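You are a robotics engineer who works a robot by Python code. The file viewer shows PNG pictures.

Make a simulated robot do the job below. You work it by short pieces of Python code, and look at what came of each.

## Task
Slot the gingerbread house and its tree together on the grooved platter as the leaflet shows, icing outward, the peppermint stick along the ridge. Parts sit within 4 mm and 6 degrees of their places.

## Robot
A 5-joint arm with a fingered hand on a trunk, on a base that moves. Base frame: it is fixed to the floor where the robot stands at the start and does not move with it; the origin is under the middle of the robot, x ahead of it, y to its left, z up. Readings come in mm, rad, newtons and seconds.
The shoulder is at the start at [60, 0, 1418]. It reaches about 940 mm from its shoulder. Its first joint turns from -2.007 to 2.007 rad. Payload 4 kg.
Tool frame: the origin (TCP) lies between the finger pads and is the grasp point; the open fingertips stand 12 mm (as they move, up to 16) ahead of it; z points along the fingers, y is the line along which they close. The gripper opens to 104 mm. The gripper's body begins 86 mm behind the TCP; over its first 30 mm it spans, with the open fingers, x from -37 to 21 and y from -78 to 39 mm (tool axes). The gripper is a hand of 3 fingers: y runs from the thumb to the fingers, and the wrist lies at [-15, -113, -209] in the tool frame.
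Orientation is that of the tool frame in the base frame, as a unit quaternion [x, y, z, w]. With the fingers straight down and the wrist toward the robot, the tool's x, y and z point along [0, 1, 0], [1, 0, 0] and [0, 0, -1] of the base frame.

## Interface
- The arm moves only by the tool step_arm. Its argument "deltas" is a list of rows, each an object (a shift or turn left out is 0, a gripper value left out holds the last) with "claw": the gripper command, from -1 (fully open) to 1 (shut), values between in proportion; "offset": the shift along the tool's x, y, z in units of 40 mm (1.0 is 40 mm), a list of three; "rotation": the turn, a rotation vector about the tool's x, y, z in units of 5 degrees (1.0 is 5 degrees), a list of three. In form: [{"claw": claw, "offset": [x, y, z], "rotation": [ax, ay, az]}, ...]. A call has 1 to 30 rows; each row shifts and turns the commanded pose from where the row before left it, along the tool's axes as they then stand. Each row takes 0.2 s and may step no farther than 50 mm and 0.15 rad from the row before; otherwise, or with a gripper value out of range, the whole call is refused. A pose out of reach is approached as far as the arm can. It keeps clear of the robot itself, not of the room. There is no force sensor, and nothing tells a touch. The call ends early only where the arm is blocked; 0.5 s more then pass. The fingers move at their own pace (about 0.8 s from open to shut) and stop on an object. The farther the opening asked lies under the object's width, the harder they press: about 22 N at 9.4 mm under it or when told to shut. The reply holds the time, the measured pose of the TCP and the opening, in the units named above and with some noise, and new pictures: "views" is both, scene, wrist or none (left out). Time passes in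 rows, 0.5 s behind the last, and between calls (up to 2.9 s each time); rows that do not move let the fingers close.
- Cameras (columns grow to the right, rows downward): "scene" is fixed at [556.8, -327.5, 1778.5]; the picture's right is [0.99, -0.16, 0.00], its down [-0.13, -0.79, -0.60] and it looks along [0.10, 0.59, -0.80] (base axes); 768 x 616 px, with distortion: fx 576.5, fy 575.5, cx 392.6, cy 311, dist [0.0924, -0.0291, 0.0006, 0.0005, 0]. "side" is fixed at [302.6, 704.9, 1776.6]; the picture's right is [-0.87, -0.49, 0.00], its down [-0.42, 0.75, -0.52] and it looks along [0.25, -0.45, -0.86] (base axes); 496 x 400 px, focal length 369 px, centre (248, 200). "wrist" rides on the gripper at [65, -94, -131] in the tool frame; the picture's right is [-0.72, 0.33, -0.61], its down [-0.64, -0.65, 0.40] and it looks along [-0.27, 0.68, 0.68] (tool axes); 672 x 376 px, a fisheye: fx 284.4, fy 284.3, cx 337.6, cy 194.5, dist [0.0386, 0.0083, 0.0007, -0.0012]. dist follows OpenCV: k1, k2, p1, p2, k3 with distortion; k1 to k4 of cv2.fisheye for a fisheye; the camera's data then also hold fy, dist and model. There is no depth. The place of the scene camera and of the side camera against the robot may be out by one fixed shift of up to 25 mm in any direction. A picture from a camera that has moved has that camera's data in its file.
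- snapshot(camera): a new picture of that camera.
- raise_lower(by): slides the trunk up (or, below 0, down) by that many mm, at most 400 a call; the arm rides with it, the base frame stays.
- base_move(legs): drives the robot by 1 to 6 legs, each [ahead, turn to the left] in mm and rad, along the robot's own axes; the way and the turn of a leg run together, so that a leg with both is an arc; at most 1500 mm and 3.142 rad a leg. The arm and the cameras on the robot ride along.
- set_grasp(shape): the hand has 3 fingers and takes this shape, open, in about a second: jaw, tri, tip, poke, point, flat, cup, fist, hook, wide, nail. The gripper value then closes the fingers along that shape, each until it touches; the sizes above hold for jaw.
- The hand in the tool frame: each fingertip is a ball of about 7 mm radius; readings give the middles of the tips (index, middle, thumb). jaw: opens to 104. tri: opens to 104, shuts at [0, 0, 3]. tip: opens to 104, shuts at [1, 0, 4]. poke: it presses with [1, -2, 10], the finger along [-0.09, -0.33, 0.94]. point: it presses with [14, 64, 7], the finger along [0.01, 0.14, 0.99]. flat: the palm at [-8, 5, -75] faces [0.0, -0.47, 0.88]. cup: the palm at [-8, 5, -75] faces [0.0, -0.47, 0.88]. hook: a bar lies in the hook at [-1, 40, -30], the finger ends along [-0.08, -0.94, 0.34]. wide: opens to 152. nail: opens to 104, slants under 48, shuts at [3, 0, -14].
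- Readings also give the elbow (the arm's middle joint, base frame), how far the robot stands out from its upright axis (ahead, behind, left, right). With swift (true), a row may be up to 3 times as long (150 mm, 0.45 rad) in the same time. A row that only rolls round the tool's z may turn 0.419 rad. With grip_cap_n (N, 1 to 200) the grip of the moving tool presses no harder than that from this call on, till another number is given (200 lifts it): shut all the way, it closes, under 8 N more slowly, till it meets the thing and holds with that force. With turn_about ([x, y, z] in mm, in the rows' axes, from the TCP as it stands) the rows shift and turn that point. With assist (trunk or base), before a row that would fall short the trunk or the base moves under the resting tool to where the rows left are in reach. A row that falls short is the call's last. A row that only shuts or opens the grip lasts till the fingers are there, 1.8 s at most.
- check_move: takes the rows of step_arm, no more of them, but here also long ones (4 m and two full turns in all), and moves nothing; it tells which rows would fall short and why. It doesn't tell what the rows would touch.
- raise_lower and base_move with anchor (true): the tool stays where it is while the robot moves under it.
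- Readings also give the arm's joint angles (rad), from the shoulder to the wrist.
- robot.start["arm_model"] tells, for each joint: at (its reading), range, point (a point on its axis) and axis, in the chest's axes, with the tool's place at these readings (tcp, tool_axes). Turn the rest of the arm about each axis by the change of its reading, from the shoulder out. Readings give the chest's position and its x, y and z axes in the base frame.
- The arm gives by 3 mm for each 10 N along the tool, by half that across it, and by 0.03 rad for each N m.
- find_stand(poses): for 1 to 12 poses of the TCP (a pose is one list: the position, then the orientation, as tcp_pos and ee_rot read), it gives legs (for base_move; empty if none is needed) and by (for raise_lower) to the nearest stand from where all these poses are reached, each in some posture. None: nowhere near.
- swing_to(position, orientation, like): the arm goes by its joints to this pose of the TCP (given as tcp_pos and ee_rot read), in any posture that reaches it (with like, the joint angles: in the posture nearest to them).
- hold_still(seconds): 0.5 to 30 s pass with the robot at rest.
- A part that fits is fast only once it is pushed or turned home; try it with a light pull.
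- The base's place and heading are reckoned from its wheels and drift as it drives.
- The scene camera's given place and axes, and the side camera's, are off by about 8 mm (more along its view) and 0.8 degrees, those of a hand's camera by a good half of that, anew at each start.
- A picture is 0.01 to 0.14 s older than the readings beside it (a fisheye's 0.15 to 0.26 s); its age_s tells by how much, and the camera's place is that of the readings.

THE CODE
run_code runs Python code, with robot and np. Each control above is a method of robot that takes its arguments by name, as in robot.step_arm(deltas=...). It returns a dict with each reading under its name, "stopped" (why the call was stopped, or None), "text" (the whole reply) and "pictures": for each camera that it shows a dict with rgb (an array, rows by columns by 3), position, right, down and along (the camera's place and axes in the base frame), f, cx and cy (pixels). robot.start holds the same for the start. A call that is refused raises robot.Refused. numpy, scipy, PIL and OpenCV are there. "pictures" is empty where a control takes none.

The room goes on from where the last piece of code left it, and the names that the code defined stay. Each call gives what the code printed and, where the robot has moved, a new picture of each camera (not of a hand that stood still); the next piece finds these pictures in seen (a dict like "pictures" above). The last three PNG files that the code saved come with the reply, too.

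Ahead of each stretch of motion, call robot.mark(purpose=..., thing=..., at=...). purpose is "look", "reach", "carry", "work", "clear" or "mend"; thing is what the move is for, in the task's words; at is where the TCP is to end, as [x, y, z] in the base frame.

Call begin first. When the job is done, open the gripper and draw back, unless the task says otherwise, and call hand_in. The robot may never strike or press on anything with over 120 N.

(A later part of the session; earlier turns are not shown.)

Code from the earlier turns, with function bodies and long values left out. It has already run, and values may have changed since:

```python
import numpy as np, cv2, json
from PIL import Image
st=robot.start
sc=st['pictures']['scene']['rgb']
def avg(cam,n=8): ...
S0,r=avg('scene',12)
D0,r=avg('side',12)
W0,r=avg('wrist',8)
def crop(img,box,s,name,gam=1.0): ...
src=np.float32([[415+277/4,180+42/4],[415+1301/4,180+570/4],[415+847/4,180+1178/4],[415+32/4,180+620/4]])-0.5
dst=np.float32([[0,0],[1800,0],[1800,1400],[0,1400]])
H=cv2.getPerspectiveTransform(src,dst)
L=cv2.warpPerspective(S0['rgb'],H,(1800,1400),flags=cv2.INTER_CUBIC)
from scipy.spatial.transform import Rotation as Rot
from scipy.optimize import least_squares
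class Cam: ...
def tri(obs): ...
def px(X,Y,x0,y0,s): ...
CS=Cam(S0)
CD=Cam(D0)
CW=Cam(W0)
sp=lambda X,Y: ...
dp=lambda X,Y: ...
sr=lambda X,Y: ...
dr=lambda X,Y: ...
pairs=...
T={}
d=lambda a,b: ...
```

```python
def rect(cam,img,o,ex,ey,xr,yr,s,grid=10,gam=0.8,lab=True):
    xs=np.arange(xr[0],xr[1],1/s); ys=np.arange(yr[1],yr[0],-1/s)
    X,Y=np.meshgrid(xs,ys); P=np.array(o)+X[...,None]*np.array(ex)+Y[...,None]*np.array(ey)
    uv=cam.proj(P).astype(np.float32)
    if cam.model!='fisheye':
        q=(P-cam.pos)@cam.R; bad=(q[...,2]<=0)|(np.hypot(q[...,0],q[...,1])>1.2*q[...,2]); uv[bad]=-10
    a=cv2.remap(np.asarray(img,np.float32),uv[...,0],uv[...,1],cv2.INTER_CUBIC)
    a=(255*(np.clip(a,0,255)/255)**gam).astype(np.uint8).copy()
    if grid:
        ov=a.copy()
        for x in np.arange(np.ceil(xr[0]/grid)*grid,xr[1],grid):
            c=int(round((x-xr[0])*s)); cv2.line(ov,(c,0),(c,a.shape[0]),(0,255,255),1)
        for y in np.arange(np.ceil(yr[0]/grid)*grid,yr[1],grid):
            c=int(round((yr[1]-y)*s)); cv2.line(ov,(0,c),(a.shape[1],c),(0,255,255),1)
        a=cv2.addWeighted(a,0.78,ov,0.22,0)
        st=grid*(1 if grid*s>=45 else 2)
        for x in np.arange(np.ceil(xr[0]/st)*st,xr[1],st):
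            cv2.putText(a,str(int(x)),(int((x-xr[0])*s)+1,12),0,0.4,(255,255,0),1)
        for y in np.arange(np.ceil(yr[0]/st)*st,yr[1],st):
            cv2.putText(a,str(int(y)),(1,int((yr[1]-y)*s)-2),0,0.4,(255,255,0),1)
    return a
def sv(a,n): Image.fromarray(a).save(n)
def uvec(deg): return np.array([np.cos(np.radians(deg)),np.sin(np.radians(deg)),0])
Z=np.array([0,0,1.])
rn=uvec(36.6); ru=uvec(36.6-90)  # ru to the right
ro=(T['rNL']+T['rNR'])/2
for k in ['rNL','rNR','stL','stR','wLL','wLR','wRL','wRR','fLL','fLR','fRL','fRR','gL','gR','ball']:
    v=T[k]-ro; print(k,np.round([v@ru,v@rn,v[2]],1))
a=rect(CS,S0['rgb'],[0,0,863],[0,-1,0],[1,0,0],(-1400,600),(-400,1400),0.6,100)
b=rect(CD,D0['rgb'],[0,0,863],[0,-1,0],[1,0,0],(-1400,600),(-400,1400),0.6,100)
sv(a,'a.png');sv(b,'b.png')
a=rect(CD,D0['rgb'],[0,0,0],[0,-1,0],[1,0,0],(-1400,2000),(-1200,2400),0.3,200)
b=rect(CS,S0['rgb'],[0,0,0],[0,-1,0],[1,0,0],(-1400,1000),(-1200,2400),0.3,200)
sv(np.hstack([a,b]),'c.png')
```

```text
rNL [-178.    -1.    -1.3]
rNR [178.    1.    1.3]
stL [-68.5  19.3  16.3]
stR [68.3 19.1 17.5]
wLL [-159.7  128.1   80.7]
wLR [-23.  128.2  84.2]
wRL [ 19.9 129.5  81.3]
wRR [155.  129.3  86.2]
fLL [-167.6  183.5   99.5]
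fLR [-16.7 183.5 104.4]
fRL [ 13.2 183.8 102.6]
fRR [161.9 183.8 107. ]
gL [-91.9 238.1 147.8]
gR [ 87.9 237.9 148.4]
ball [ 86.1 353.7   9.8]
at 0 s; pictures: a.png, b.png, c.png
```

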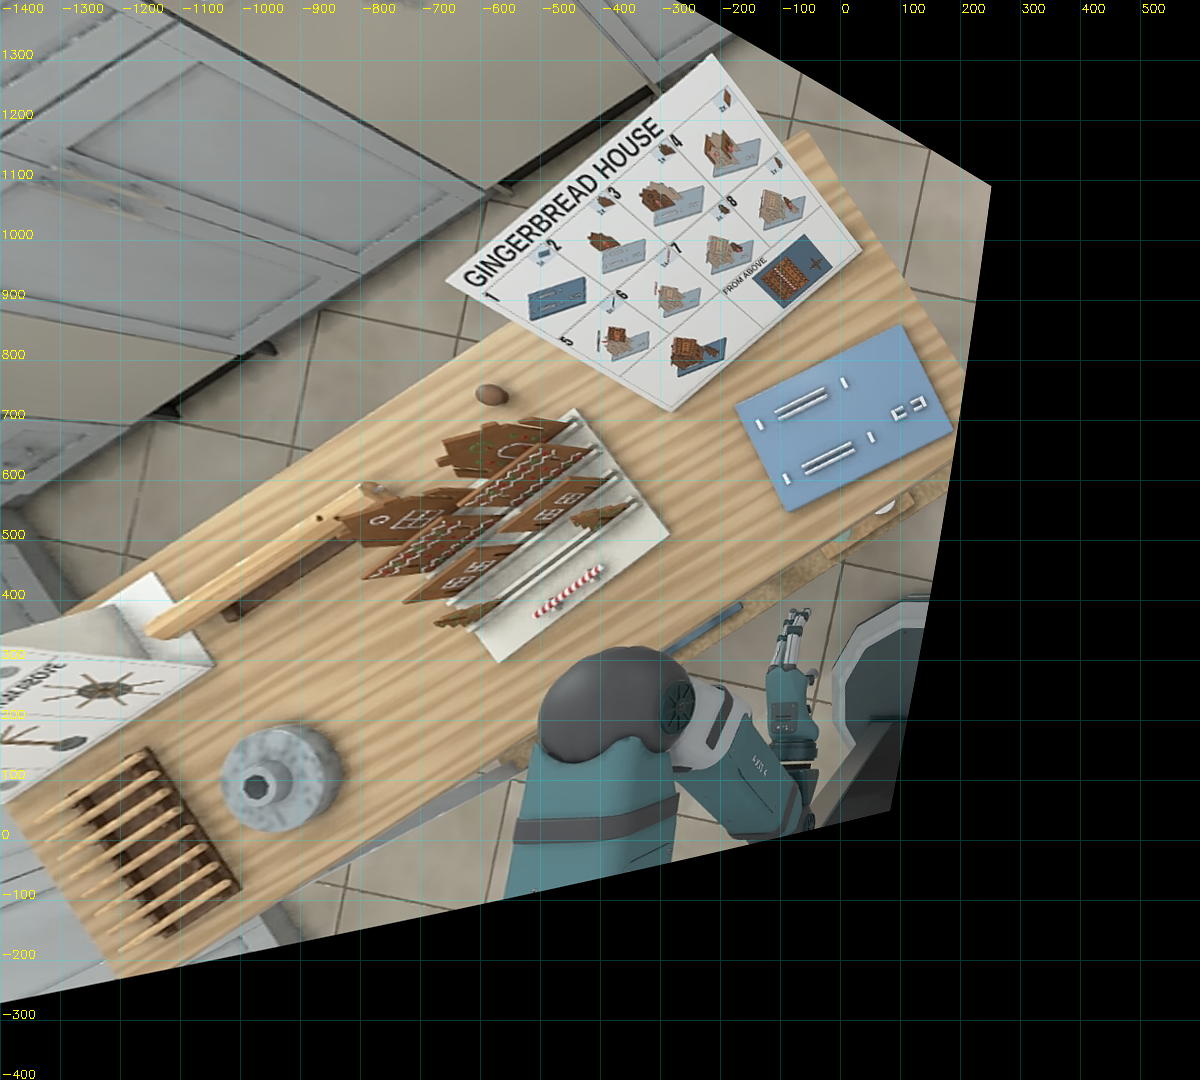

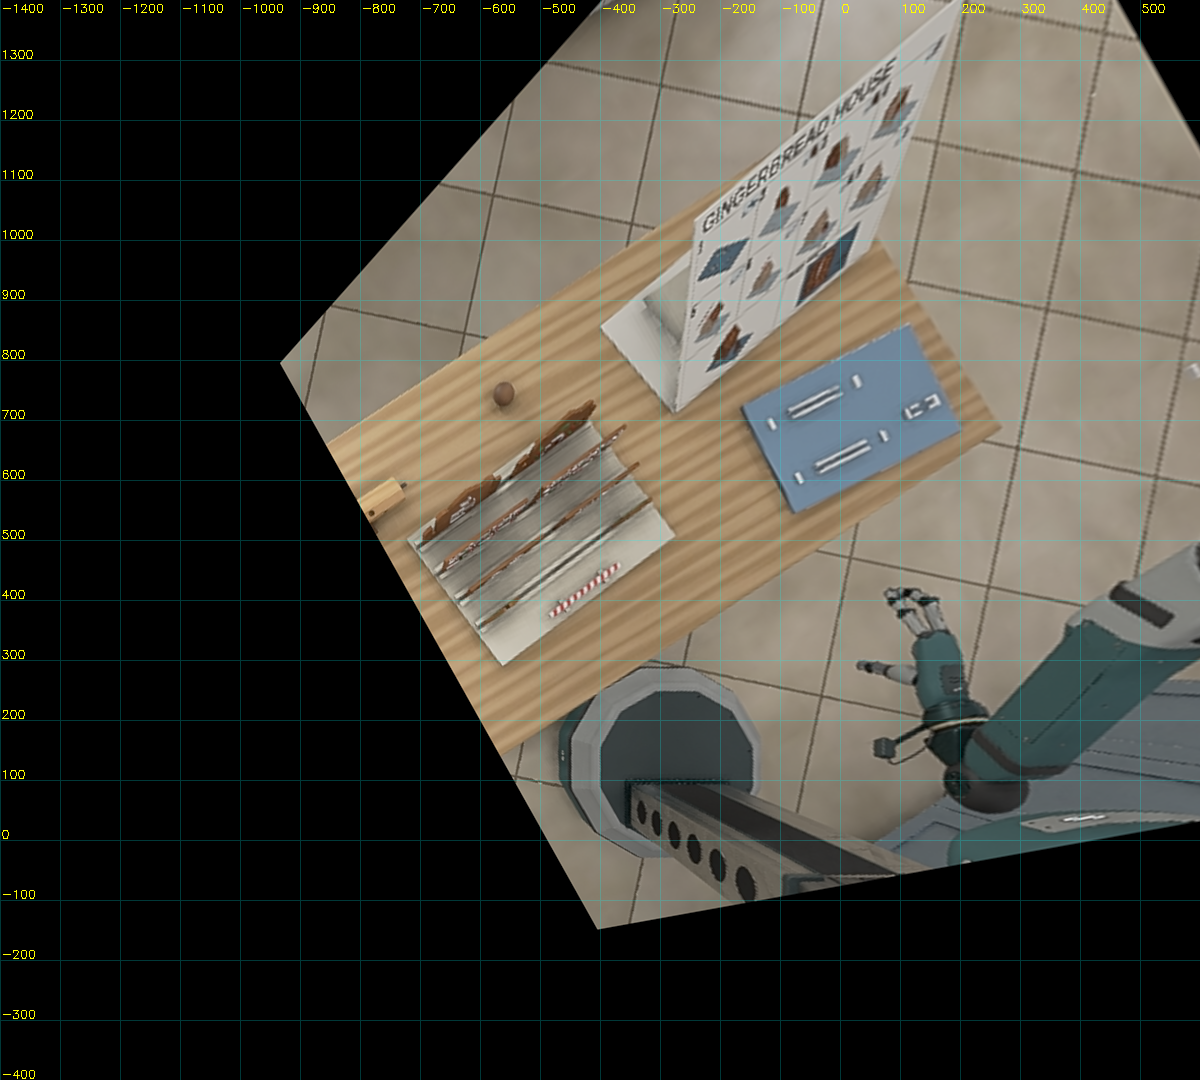

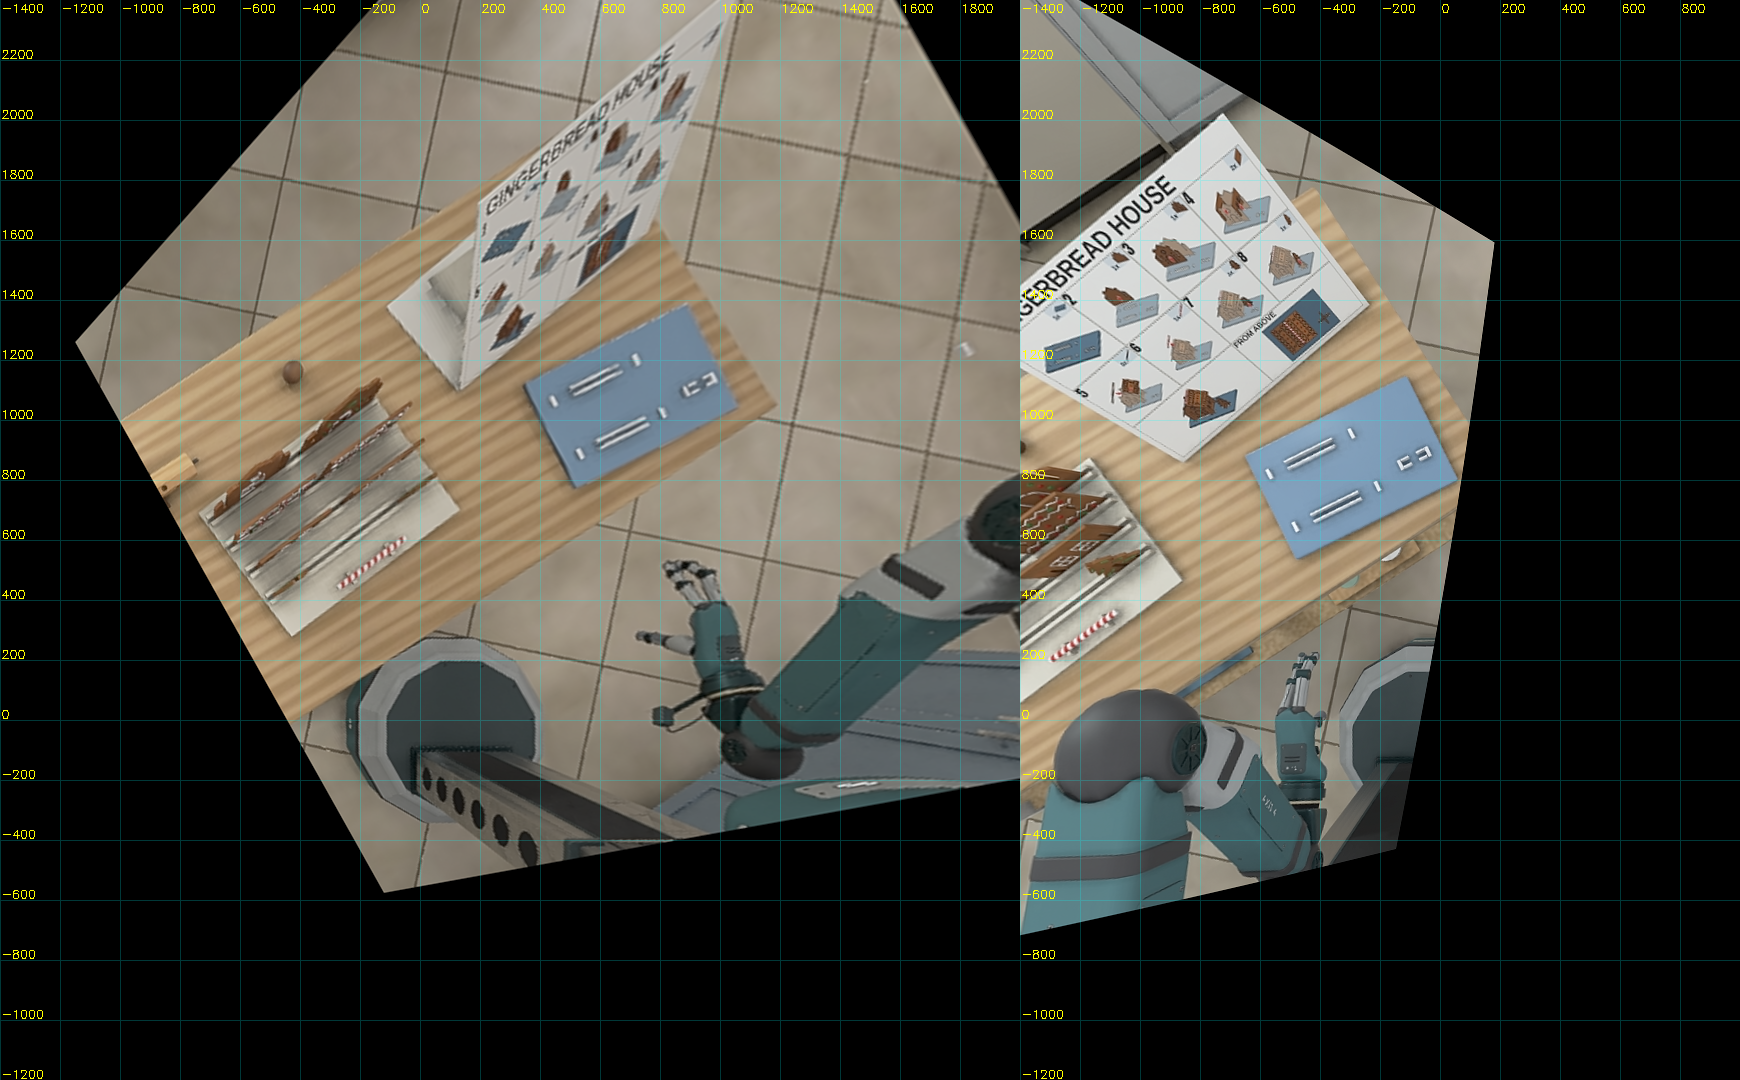

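```python
# first refine the two fixed cameras against each other (level platter, rack, tops)
keys=list(pairs)
def res(x):
    a=CS.moved(x[:6]);b=CD.moved(x[6:12]);P=x[12:].reshape(-1,3);D=dict(zip(keys,P))
    r=[(a.proj(P)-np.array([pairs[k][0] for k in keys])).ravel()/0.35,(b.proj(P)-np.array([pairs[k][1] for k in keys])).ravel()/0.35,
       x[0:3]/8,x[3:6]/0.6,x[6:9]/8,x[9:12]/0.6]
    for g in (['pFL','pNL','pNR','pFR'],['sFL','sNL','sFR','sNR','tL','tR'],['rNL','rNR'],['stL','stR'],['wLL','wLR','wRL','wRR'],['fLL','fLR','fRL','fRR'],['gL','gR']):
        z=np.array([D[k][2] for k in g]); r.append((z-z.mean())/0.2)
    return np.concatenate(r)
x0=np.r_[np.zeros(12),np.array([T[k] for k in keys]).ravel()]
s=least_squares(res,x0,loss='soft_l1');print(s.x[:12],s.cost)
CS1=CS.moved(s.x[:6]);CD1=CD.moved(s.x[6:12]);T=dict(zip(keys,s.x[12:].reshape(-1,3)))
for a,b in [('pNL','pFL'),('pNR','pFR'),('pNR','pNL'),('sNL','sFL'),('sNR','sFR'),('sNR','sNL'),('sFR','sFL'),('tR','tL'),('rNR','rNL'),('stR','stL'),('wLR','wLL'),('wRR','wRL'),('fLR','fLL'),('fRR','fRL'),('gR','gL')]: print(a,b,d(a,b),T[a])
ra=d('gR','gL')[1]-90
rn=uvec(ra); ru=uvec(ra-90); ro=(T['rNL']+T['rNR'])/2
for k in ['rNL','rNR','stL','stR','wLL','wLR','wRL','wRR','fLL','fLR','fRL','fRR','gL','gR','ball']:
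    v=T[k]-ro; print(k,np.round([v@ru,v@rn,v[2]],1))
nn=lambda ks:np.mean([(T[k]-ro)@rn for k in ks])
ng,nf,nw=nn(['gL','gR']),nn(['fLL','fLR','fRL','fRR']),nn(['wLL','wLR','wRL','wRR'])
sv(rect(CS1,S0['rgb'],ro+rn*(ng-3),ru,Z,(-180,180),(-5,165),5),'a.png')
sv(rect(CS1,S0['rgb'],ro+rn*(nf-3),ru,Z,(-180,180),(-5,120),5),'b.png')
sv(np.vstack([rect(CS1,S0['rgb'],ro+rn*(nw-3),ru,Z,(-180,180),(-5,100),5),rect(CS1,S0['rgb'],ro+rn*(nw-58),ru,Z,(-180,180),(-5,100),5)]),'c.png')
```

```text
[-2.873 -0.626 -2.145  0.46   0.214  0.249  2.874  0.624  2.144  0.142  0.381  0.06 ] 15.702903524542945
pNL pFL (np.float64(194.2), np.float64(27.0)) [539.758  87.465 877.698]
pNR pFR (np.float64(193.0), np.float64(26.7)) [ 675.508 -182.269  877.678]
pNR pNL (np.float64(302.0), np.float64(116.7)) [ 675.508 -182.269  877.678]
sNL sFL (np.float64(98.7), np.float64(26.8)) [593.774  87.166 883.848]
sNR sFR (np.float64(98.7), np.float64(26.6)) [662.038 -50.156 883.851]
sNR sNL (np.float64(153.4), np.float64(116.4)) [662.038 -50.156 883.851]
sFR sFL (np.float64(153.6), np.float64(116.5)) [750.299  -5.925 883.843]
tR tL (np.float64(52.3), np.float64(115.4)) [ 720.586 -134.971  883.841]
rNR rNL (np.float64(354.2), np.float64(127.1)) [502.136 284.869 877.207]
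stR stL (np.float64(136.0), np.float64(126.7)) [451.038 383.058 894.092]
wLR wLL (np.float64(135.5), np.float64(126.9)) [483.973 520.85  960.63 ]
wRR wRL (np.float64(133.4), np.float64(127.1)) [591.098 379.969 960.631]
fLR fLL (np.float64(149.5), np.float64(127.0)) [531.8   548.746 981.123]
fRR fRL (np.float64(147.6), np.float64(127.1)) [638.754 406.912 981.13 ]
gR gL (np.float64(178.4), np.float64(126.7)) [ 637.103  497.452 1025.569]
rNL [-177.1   -1.3    0. ]
rNR [177.1   1.3  -0. ]
stL [-68.1  18.9  16.9]
stR [67.9 19.  16.9]
wLL [-158.4  127.1   83.4]
wLR [-22.9 127.7  83.4]
wRL [ 20.7 128.5  83.3]
wRR [154.  129.4  83.4]
fLL [-166.2  182.   103.8]
fLR [-16.7 182.7 103.9]
fRL [ 13.3 182.6 103.8]
fRR [160.9 183.7 103.9]
gL [-91.1 236.7 148.4]
gR [ 87.3 236.5 148.4]
ball [ 84.8 351.3  10.7]
at 0 s; pictures: a.png, b.png, c.png
```

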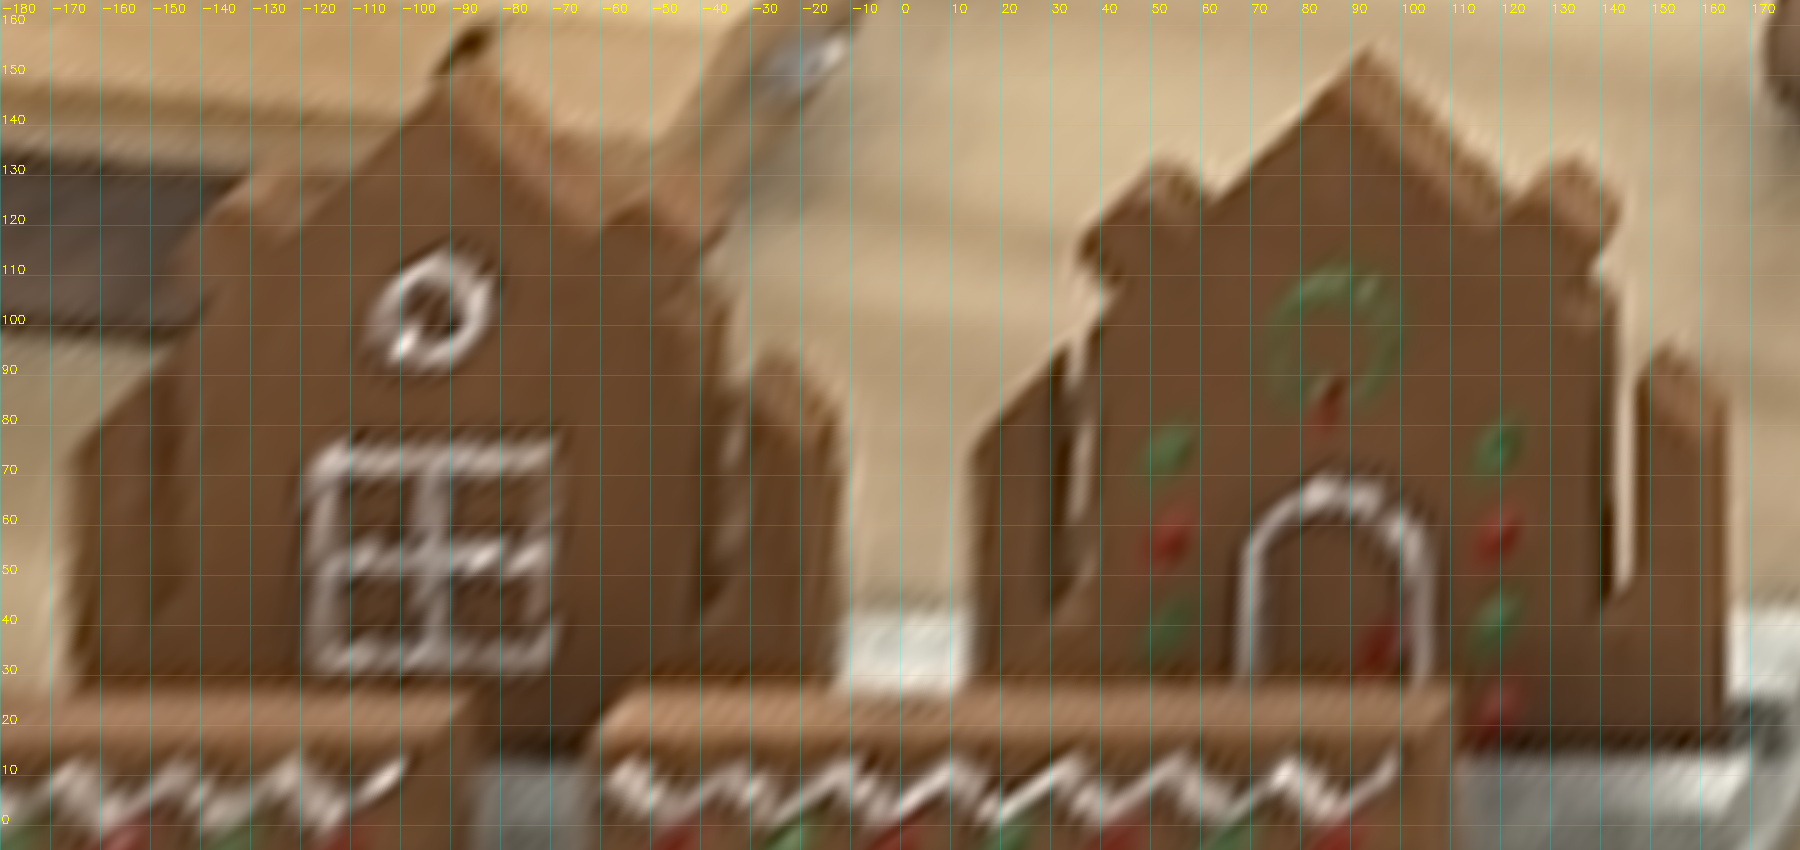

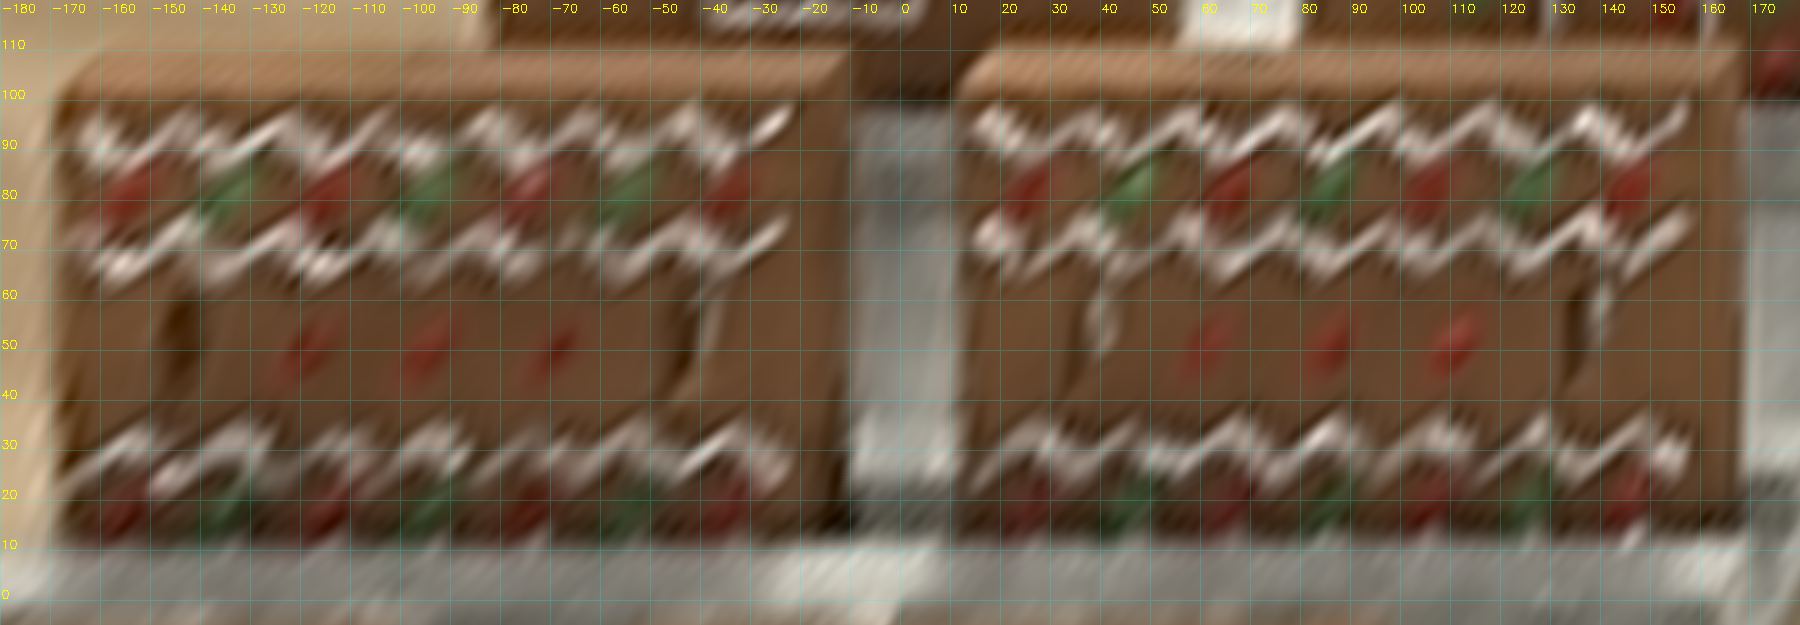

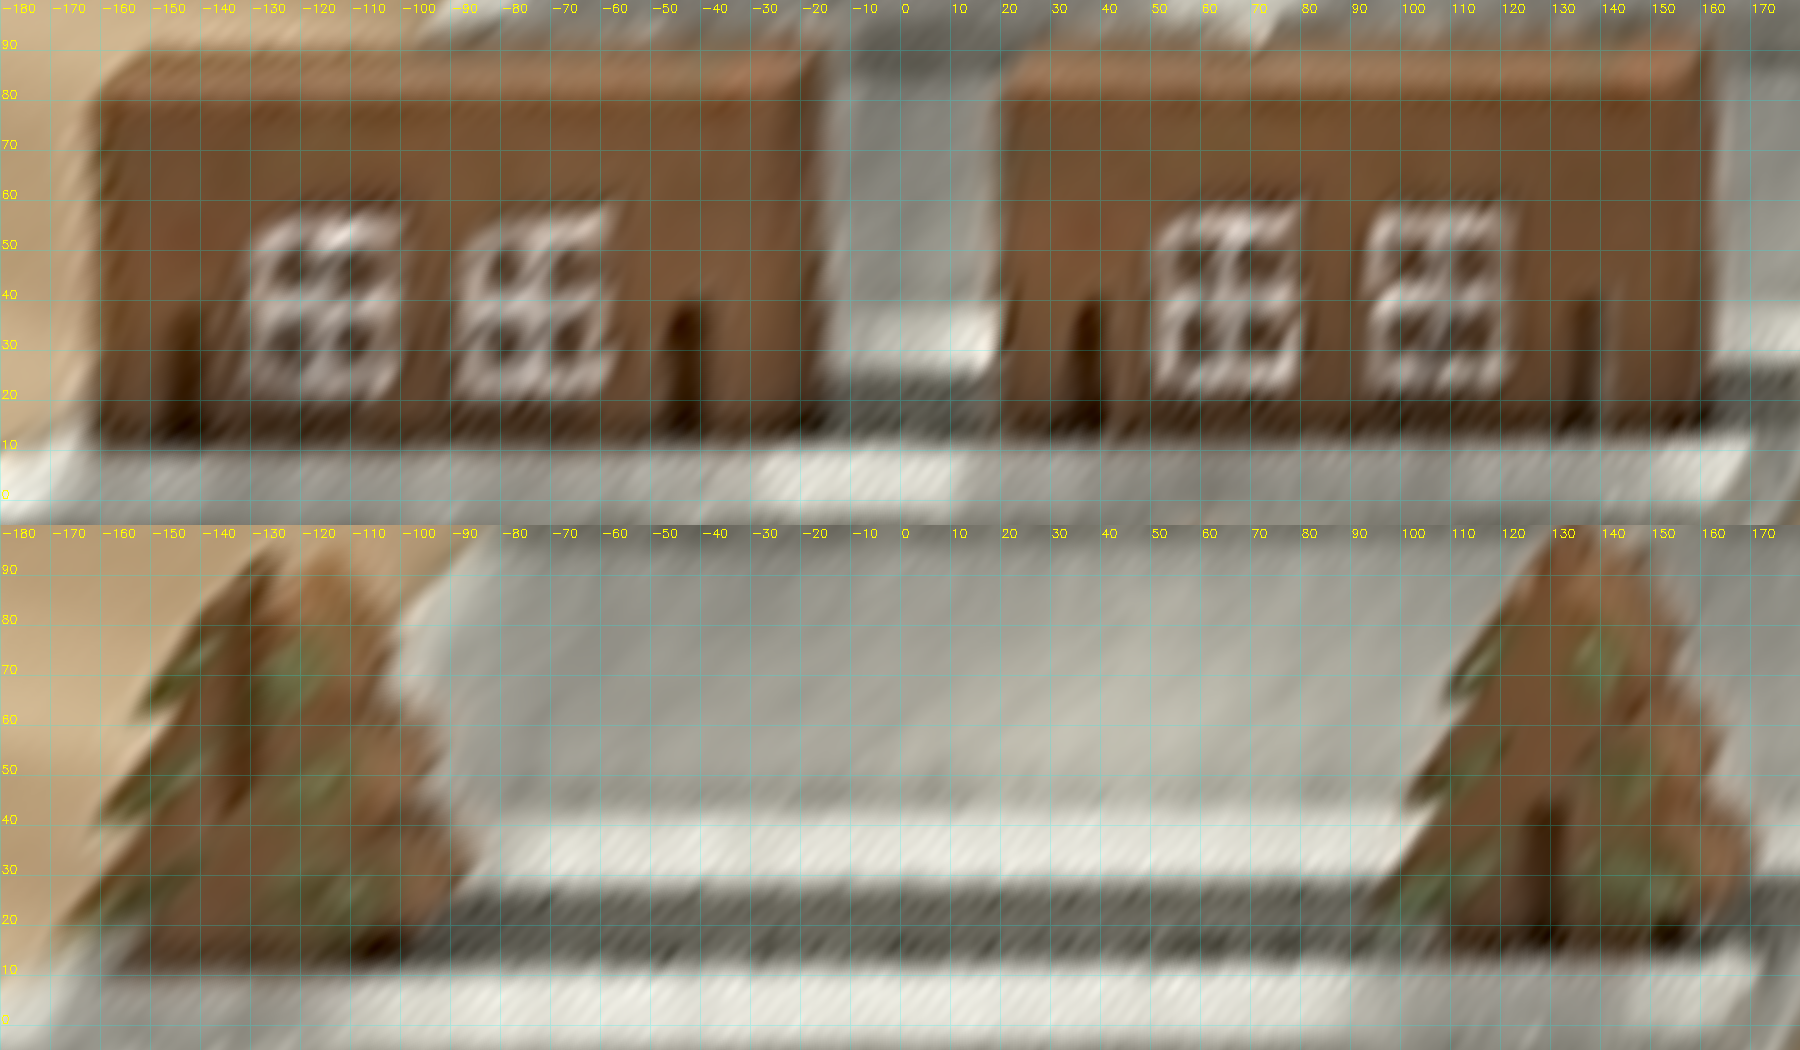

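```python
am=st['arm_model']; JI=[0,1,3,5,6]
q_at=np.array(am['at'])[JI]; JP=np.array(am['point'])[JI]; JA=np.array(am['axis'])[JI]; JA/=np.linalg.norm(JA,axis=1,keepdims=True); JR=np.array(am['range'])[JI]
def orth(M):
    u,_,vt=np.linalg.svd(M); return u@vt
def mk(R,p):
    M=np.eye(4);M[:3,:3]=R;M[:3,3]=p;return M
inv=np.linalg.inv
T_at=mk(orth(np.array(am['tool_axes']).T),am['tcp'])
def fkc(q,allf=False):
    M=np.eye(4);pts=[]
    for i in range(5):
        pts.append(M[:3,:3]@JP[i]+M[:3,3])
        R=Rot.from_rotvec(JA[i]*(q[i]-q_at[i])).as_matrix(); M=M@mk(R,JP[i]-R@JP[i])
    return (M@T_at,np.array(pts)) if allf else M@T_at
def pose(r): return mk(Rot.from_quat(r['ee_rot']).as_matrix(),r['tcp_pos'])
def chest(r): return mk(orth(np.array(r['chest axes']).T),r['chest position'])
def qs(r): return np.array(r['joint angles'])[JI]
def diff(A,B): return np.r_[B[:3,3]-A[:3,3],np.degrees(Rot.from_matrix(B[:3,:3]@A[:3,:3].T).as_rotvec())]
print(diff(chest(st)@fkc(qs(st)),pose(st)))
print('roll axis in tool',T_at[:3,:3].T@JA[4],'wrist in tool',(inv(T_at)@np.r_[JP[3],1])[:3])
Tw=mk(CW.R,CW.pos); print(inv(pose(st))@Tw)
r=robot.check_move(deltas=[{'offset':[0,0,-1]},{'rotation':[0,0,1]}]); print(r)
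r=robot.snapshot(camera='wrist'); print(r.keys(), r['pictures']['wrist']['position'])
for k,(a,b) in {'leafBL':((423,335),(198,193)),'leafTL':((484,190.5),(130,150)),'leafTR':((740,322),(117.5,31.5)),'leafBR':((626.5,474),(184,93))}.items():
    P,e=tri([(CS1,np.array(a,float)),(CD1,np.array(b,float))]); T[k]=P; print(k,P,e)
crop(S0['rgb'],(0,400,280,540),6,'a.png',0.7)
crop(D0['rgb'],(325,90,485,200),9,'b.png',0.7)
crop(W0['rgb'],(250,90,672,376),3,'c.png',0.7)
```

```text
[-1.352 -1.543 -0.97   0.019  0.056 -0.097]
roll axis in tool [-0.     0.602  0.799] wrist in tool [ -15.132 -113.467 -209.279]
[[  -0.719   -0.641   -0.267   66.024]
 [   0.327   -0.652    0.684  -93.458]
 [  -0.613    0.404    0.679 -131.249]
 [   0.       0.       0.       1.   ]]
{'stopped': None, 'text': 'would fall short: row 1, 2 (row 1: joint 4 at its end (1 is at the shoulder); short by 32.0 mm and 0.017 rad; no clear posture reaches the last pose from here; it does with the tool turned by [0.017, 0.262, 0.017] rad about the base axes; with assist the robot looks for a place from which the rows are in reach)\nfingertips at the last pose, as now bent (base frame): [[378.0, 26.0, 1016.0], [378.0, 9.0, 1014.0], [274.0, 31.0, 962.0]]', 'would fall short': 'row 1, 2 (row 1: joint 4 at its end (1 is at the shoulder); short by 32.0 mm and 0.017 rad; no clear posture reaches the last pose from here; it does with the tool turned by [0.017, 0.262, 0.017] rad about the base axes; with assist the robot looks for a place from which the rows are in reach)', 'fingertips at the last pose, as now bent (base frame)': [[378.0, 26.0, 1016.0], [378.0, 9.0, 1014.0], [274.0, 31.0, 962.0]], 'pictures': {}}
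dict_keys(['stopped', 'text', 'taken', 'pictures']) [ 199.    87.1 1029.9]
leafBL [704.28  283.97  869.624] [array([-0.188,  0.101]), array([-0.131, -0.054])]
leafTL [ 805.501  379.291 1120.931] [array([-6.531,  4.821]), array([-5.242, -3.076])]
leafTR [1086.213   64.809 1125.546] [array([-1.062,  0.705]), array([-0.471, -0.405])]
leafBR [970.959 -32.369 871.015] [array([-0.966,  0.528]), array([-0.443, -0.263])]
at 0 s; pictures: scene, wrist, side, a.png, b.png, c.png
```

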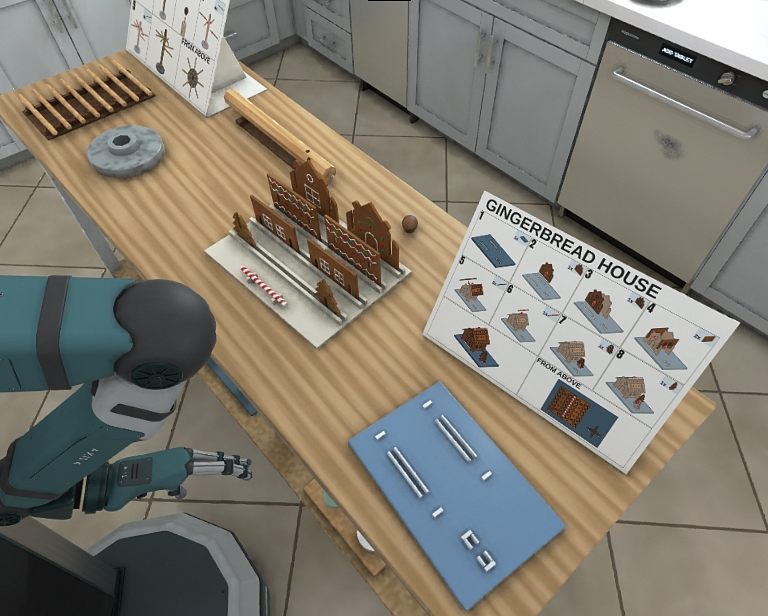

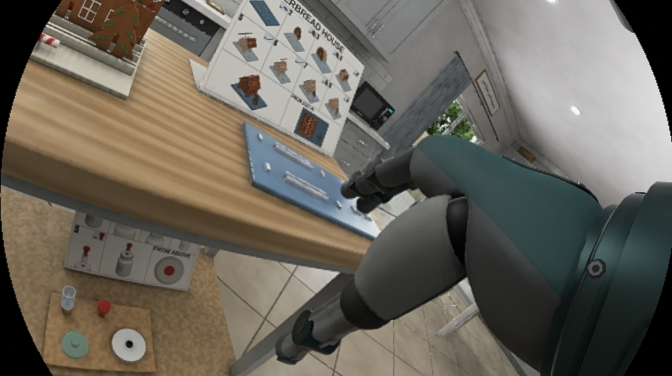

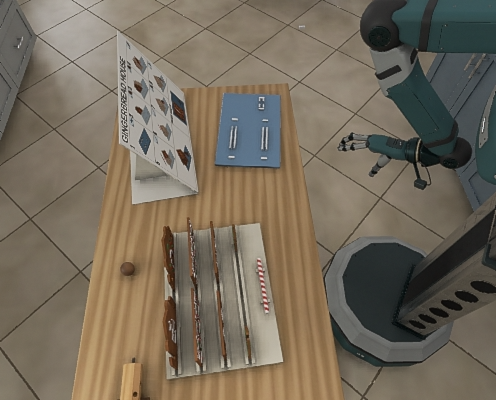

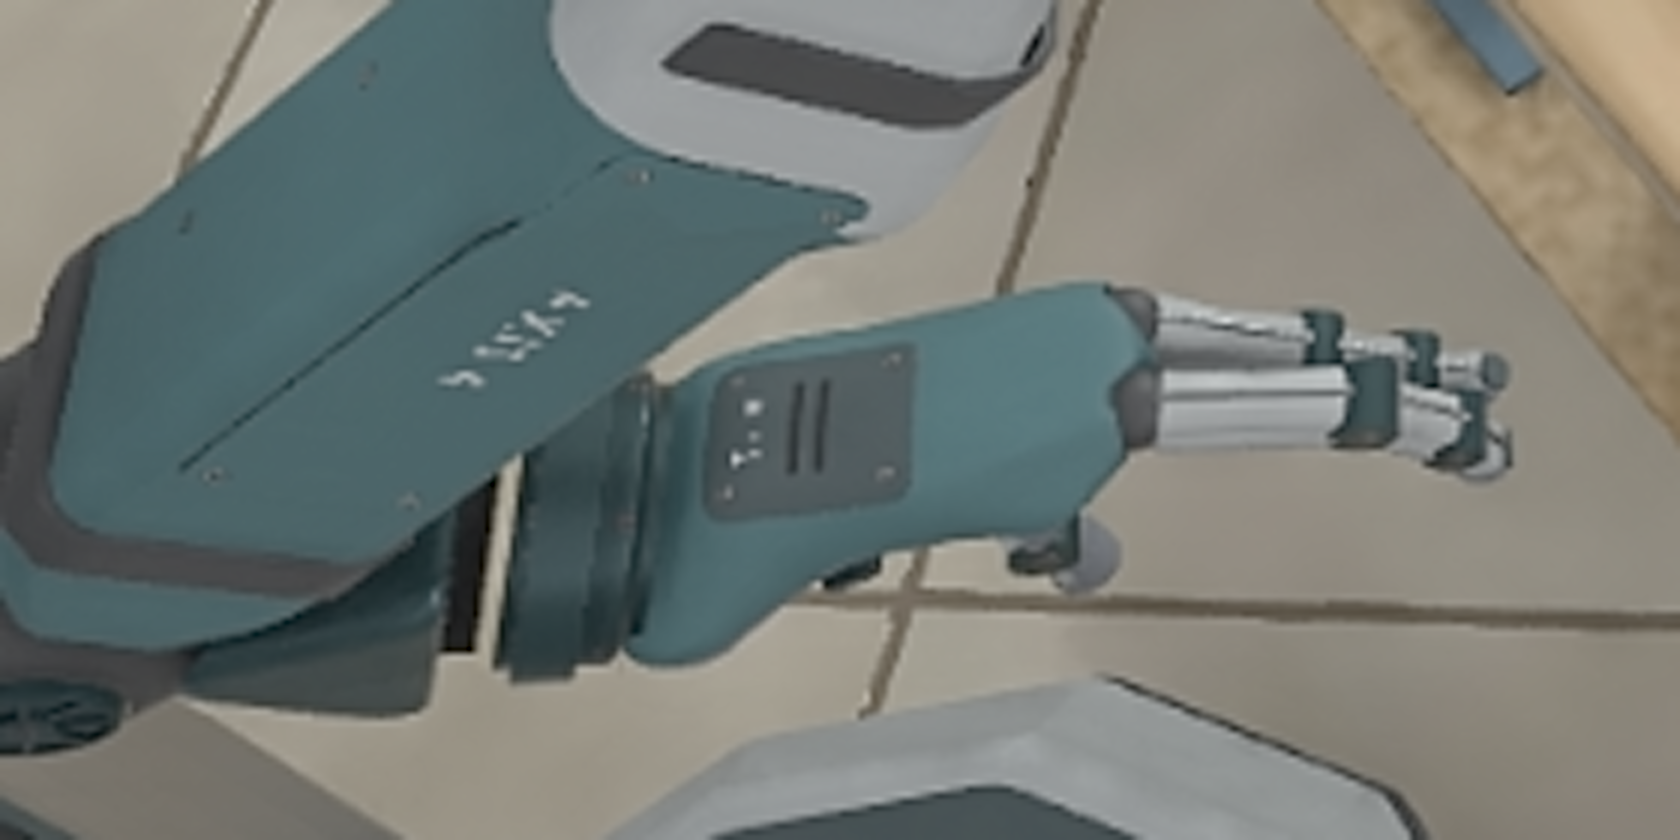

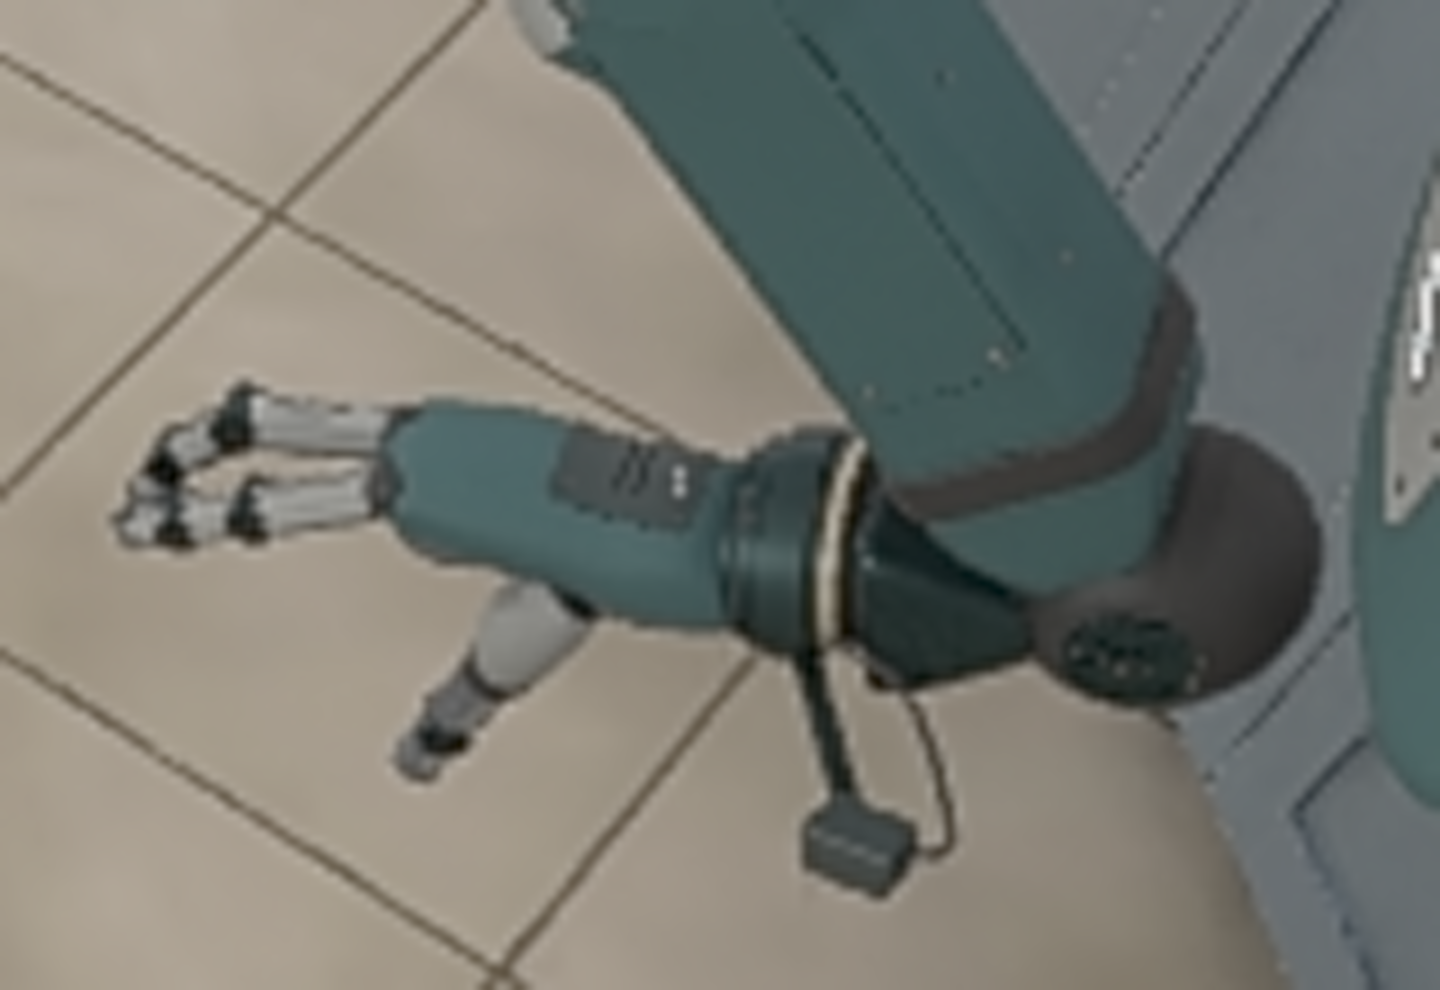

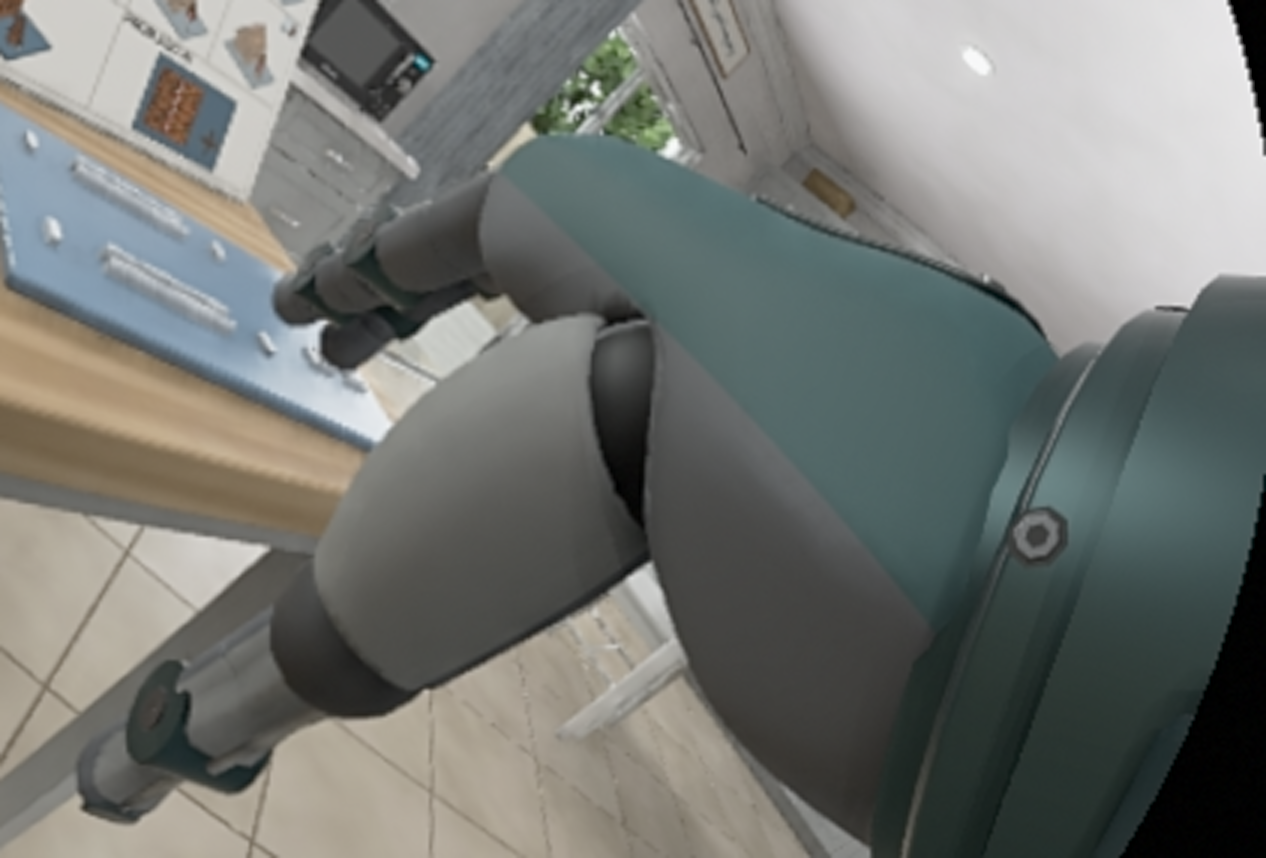

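```python
def Rz(deg): return Rot.from_euler('z',deg,degrees=True).as_matrix()
def Rx(deg): return Rot.from_euler('x',deg,degrees=True).as_matrix()
def Ry(deg): return Rot.from_euler('y',deg,degrees=True).as_matrix()
def tr(x,y,z): return mk(np.eye(3),[x,y,z])
def rot(R): return mk(R,[0,0,0])
def ap(M,P): return np.asarray(P,float)@M[:3,:3].T+M[:3,3]
def chestM(x,y,hdeg,z): return mk(Rz(hdeg),[x,y,z])
def ik(Td,C,q0,w=(1,1,1),about=(0,0,0)):
    # w: weights of the turns about the wanted tool axes; about: tool point that is held exactly
    Tl=inv(C)@Td; ab=np.array(about,float); pd=ap(Tl,ab)
    def f(q):
        M=fkc(q); e=Rot.from_matrix(Tl[:3,:3].T@M[:3,:3]).as_rotvec()
        return np.r_[(ap(M,ab)-pd)*10,np.degrees(e)*np.array(w)]
    s=least_squares(f,np.clip(q0,JR[:,0]+1e-3,JR[:,1]-1e-3),bounds=(JR[:,0],JR[:,1]))
    M=fkc(s.x); e=np.degrees(Rot.from_matrix(Tl[:3,:3].T@M[:3,:3]).as_rotvec())
    return s.x,np.r_[ap(M,ab)-pd,e]
TAB=rot(Rz(32.9))           # table frame: X away, Y left
RK=mk(Rz(ra),ro)            # rack frame: x away, y left
hc=np.mean([T[k] for k in ['sFL','sNL','sFR','sNR']],0); PL=mk(Rz(26.6),[hc[0],hc[1],877.7])
print('rack',ap(inv(TAB),ro),'house',ap(inv(TAB),hc),[ (k,ap(inv(TAB),T[k])) for k in T if k.startswith('leaf')])
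print([(k,ap(inv(PL),T[k]).round(1)) for k in ['pFL','pNL','pNR','pFR','sFL','sNL','sFR','sNR','tL','tR']])
DOWN=np.array([[0,1,0],[1,0,0],[0,0,-1.]]).T   # tool axes for a top grasp, y away
C0=chestM(0,0,0,1418)
q0=qs(st)
for zc in (1418,1380,1340,1300):
    C=chestM(0,0,0,zc)
    for h in (127,200):
        Td=RK@mk(DOWN@Ry(14),[236.6,91,h])
        q,e=ik(Td,C,[0.9,1.5,0.8,0.3,0.3],w=(1,0.001,1)); print(zc,h,q,e)
# hand points seen in both fixed cameras
hp={'idx tip':(px(1490,372,0,400,6),px(135,528,325,90,9)),'idx pip':(px(1322,338,0,400,6),px(245,517,325,90,9)),'idx mcp':(px(1135,320,0,400,6),px(383,482,325,90,9)),
'mid pip':(px(1365,405,0,400,6),px(235,420,325,90,9)),'mid mcp':(px(1135,408,0,400,6),px(392,437,325,90,9)),'th tip':(px(1088,553,0,400,6),px(418,757,325,90,9))}
for k,(a,b) in hp.items():
    P,e=tri([(CS1,a),(CD1,b)]); print(k,ap(inv(pose(st)),P),e)
```

```text
rack [563.348 143.077 877.218] house [ 586.311 -330.862  883.845] [('leafBL', array([ 745.573, -144.121,  869.624])), ('leafTL', array([ 882.336, -119.067, 1120.931])), ('leafTR', array([ 947.209, -535.588, 1125.546])), ('leafBR', array([ 797.654, -554.578,  871.015]))]
[('pFL', array([ 96.9, 102.3,   0. ])), ('pNL', array([-97.3, 101.1,  -0. ])), ('pNR', array([ -96.7, -200.9,   -0. ])), ('pFR', array([  96.3, -200.5,   -0. ])), ('sFL', array([49.5, 76.9,  6.1])), ('sNL', array([-49.1,  76.6,   6.1])), ('sFR', array([ 49.2, -76.7,   6.1])), ('sNR', array([-49.6, -76.8,   6.2])), ('tL', array([ -34.1, -126.5,    6.2])), ('tR', array([ -35.2, -178.8,    6.1]))]
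1418 127 [-0.904  1.776  0.215  0.449  0.344] [-0.004 -0.004  0.002 -1.605 -1.418  0.141]
1418 200 [-0.905  1.462  0.614  0.393  0.333] [-0.     0.     0.    -0.    -2.235  0.   ]
1380 127 [-0.905  1.583  0.474  0.411  0.333] [-0.     0.     0.    -0.    -2.235  0.   ]
1380 200 [-0.905  1.362  0.701  0.405  0.333] [-0.     0.     0.    -0.    -2.235  0.   ]
1340 127 [-0.905  1.448  0.628  0.393  0.333] [-0.     0.    -0.    -0.    -2.235  0.   ]
1340 200 [-0.905  1.276  0.755  0.437  0.333] [-0.     0.    -0.    -0.    -2.235  0.   ]
1300 127 [-0.905  1.346  0.713  0.41   0.333] [-0.     0.    -0.    -0.    -2.235  0.   ]
1300 200 [-0.905  1.203  0.781  0.484  0.333] [-0.     0.    -0.    -0.    -2.235  0.   ]
idx tip [ 3.392 61.531 -3.475] [array([-1.038,  0.352]), array([-0.541, -0.088])]
idx pip [  7.9    46.894 -41.672] [array([ 0.007, -0.002]), array([0.004, 0.   ])]
idx mcp [  6.244  33.393 -84.764] [array([ 0.269, -0.077]), array([0.137, 0.013])]
mid pip [-14.573  64.853 -46.481] [array([ 0.839, -0.276]), array([0.423, 0.054])]
mid mcp [-13.254  34.594 -82.952] [array([ 1.442, -0.427]), array([0.717, 0.062])]
th tip [ -3.009 -56.454  -6.383] [array([-0.444,  0.133]), array([-0.227, -0.024])]
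at 0 s; pictures: none, as the robot has not moved
```

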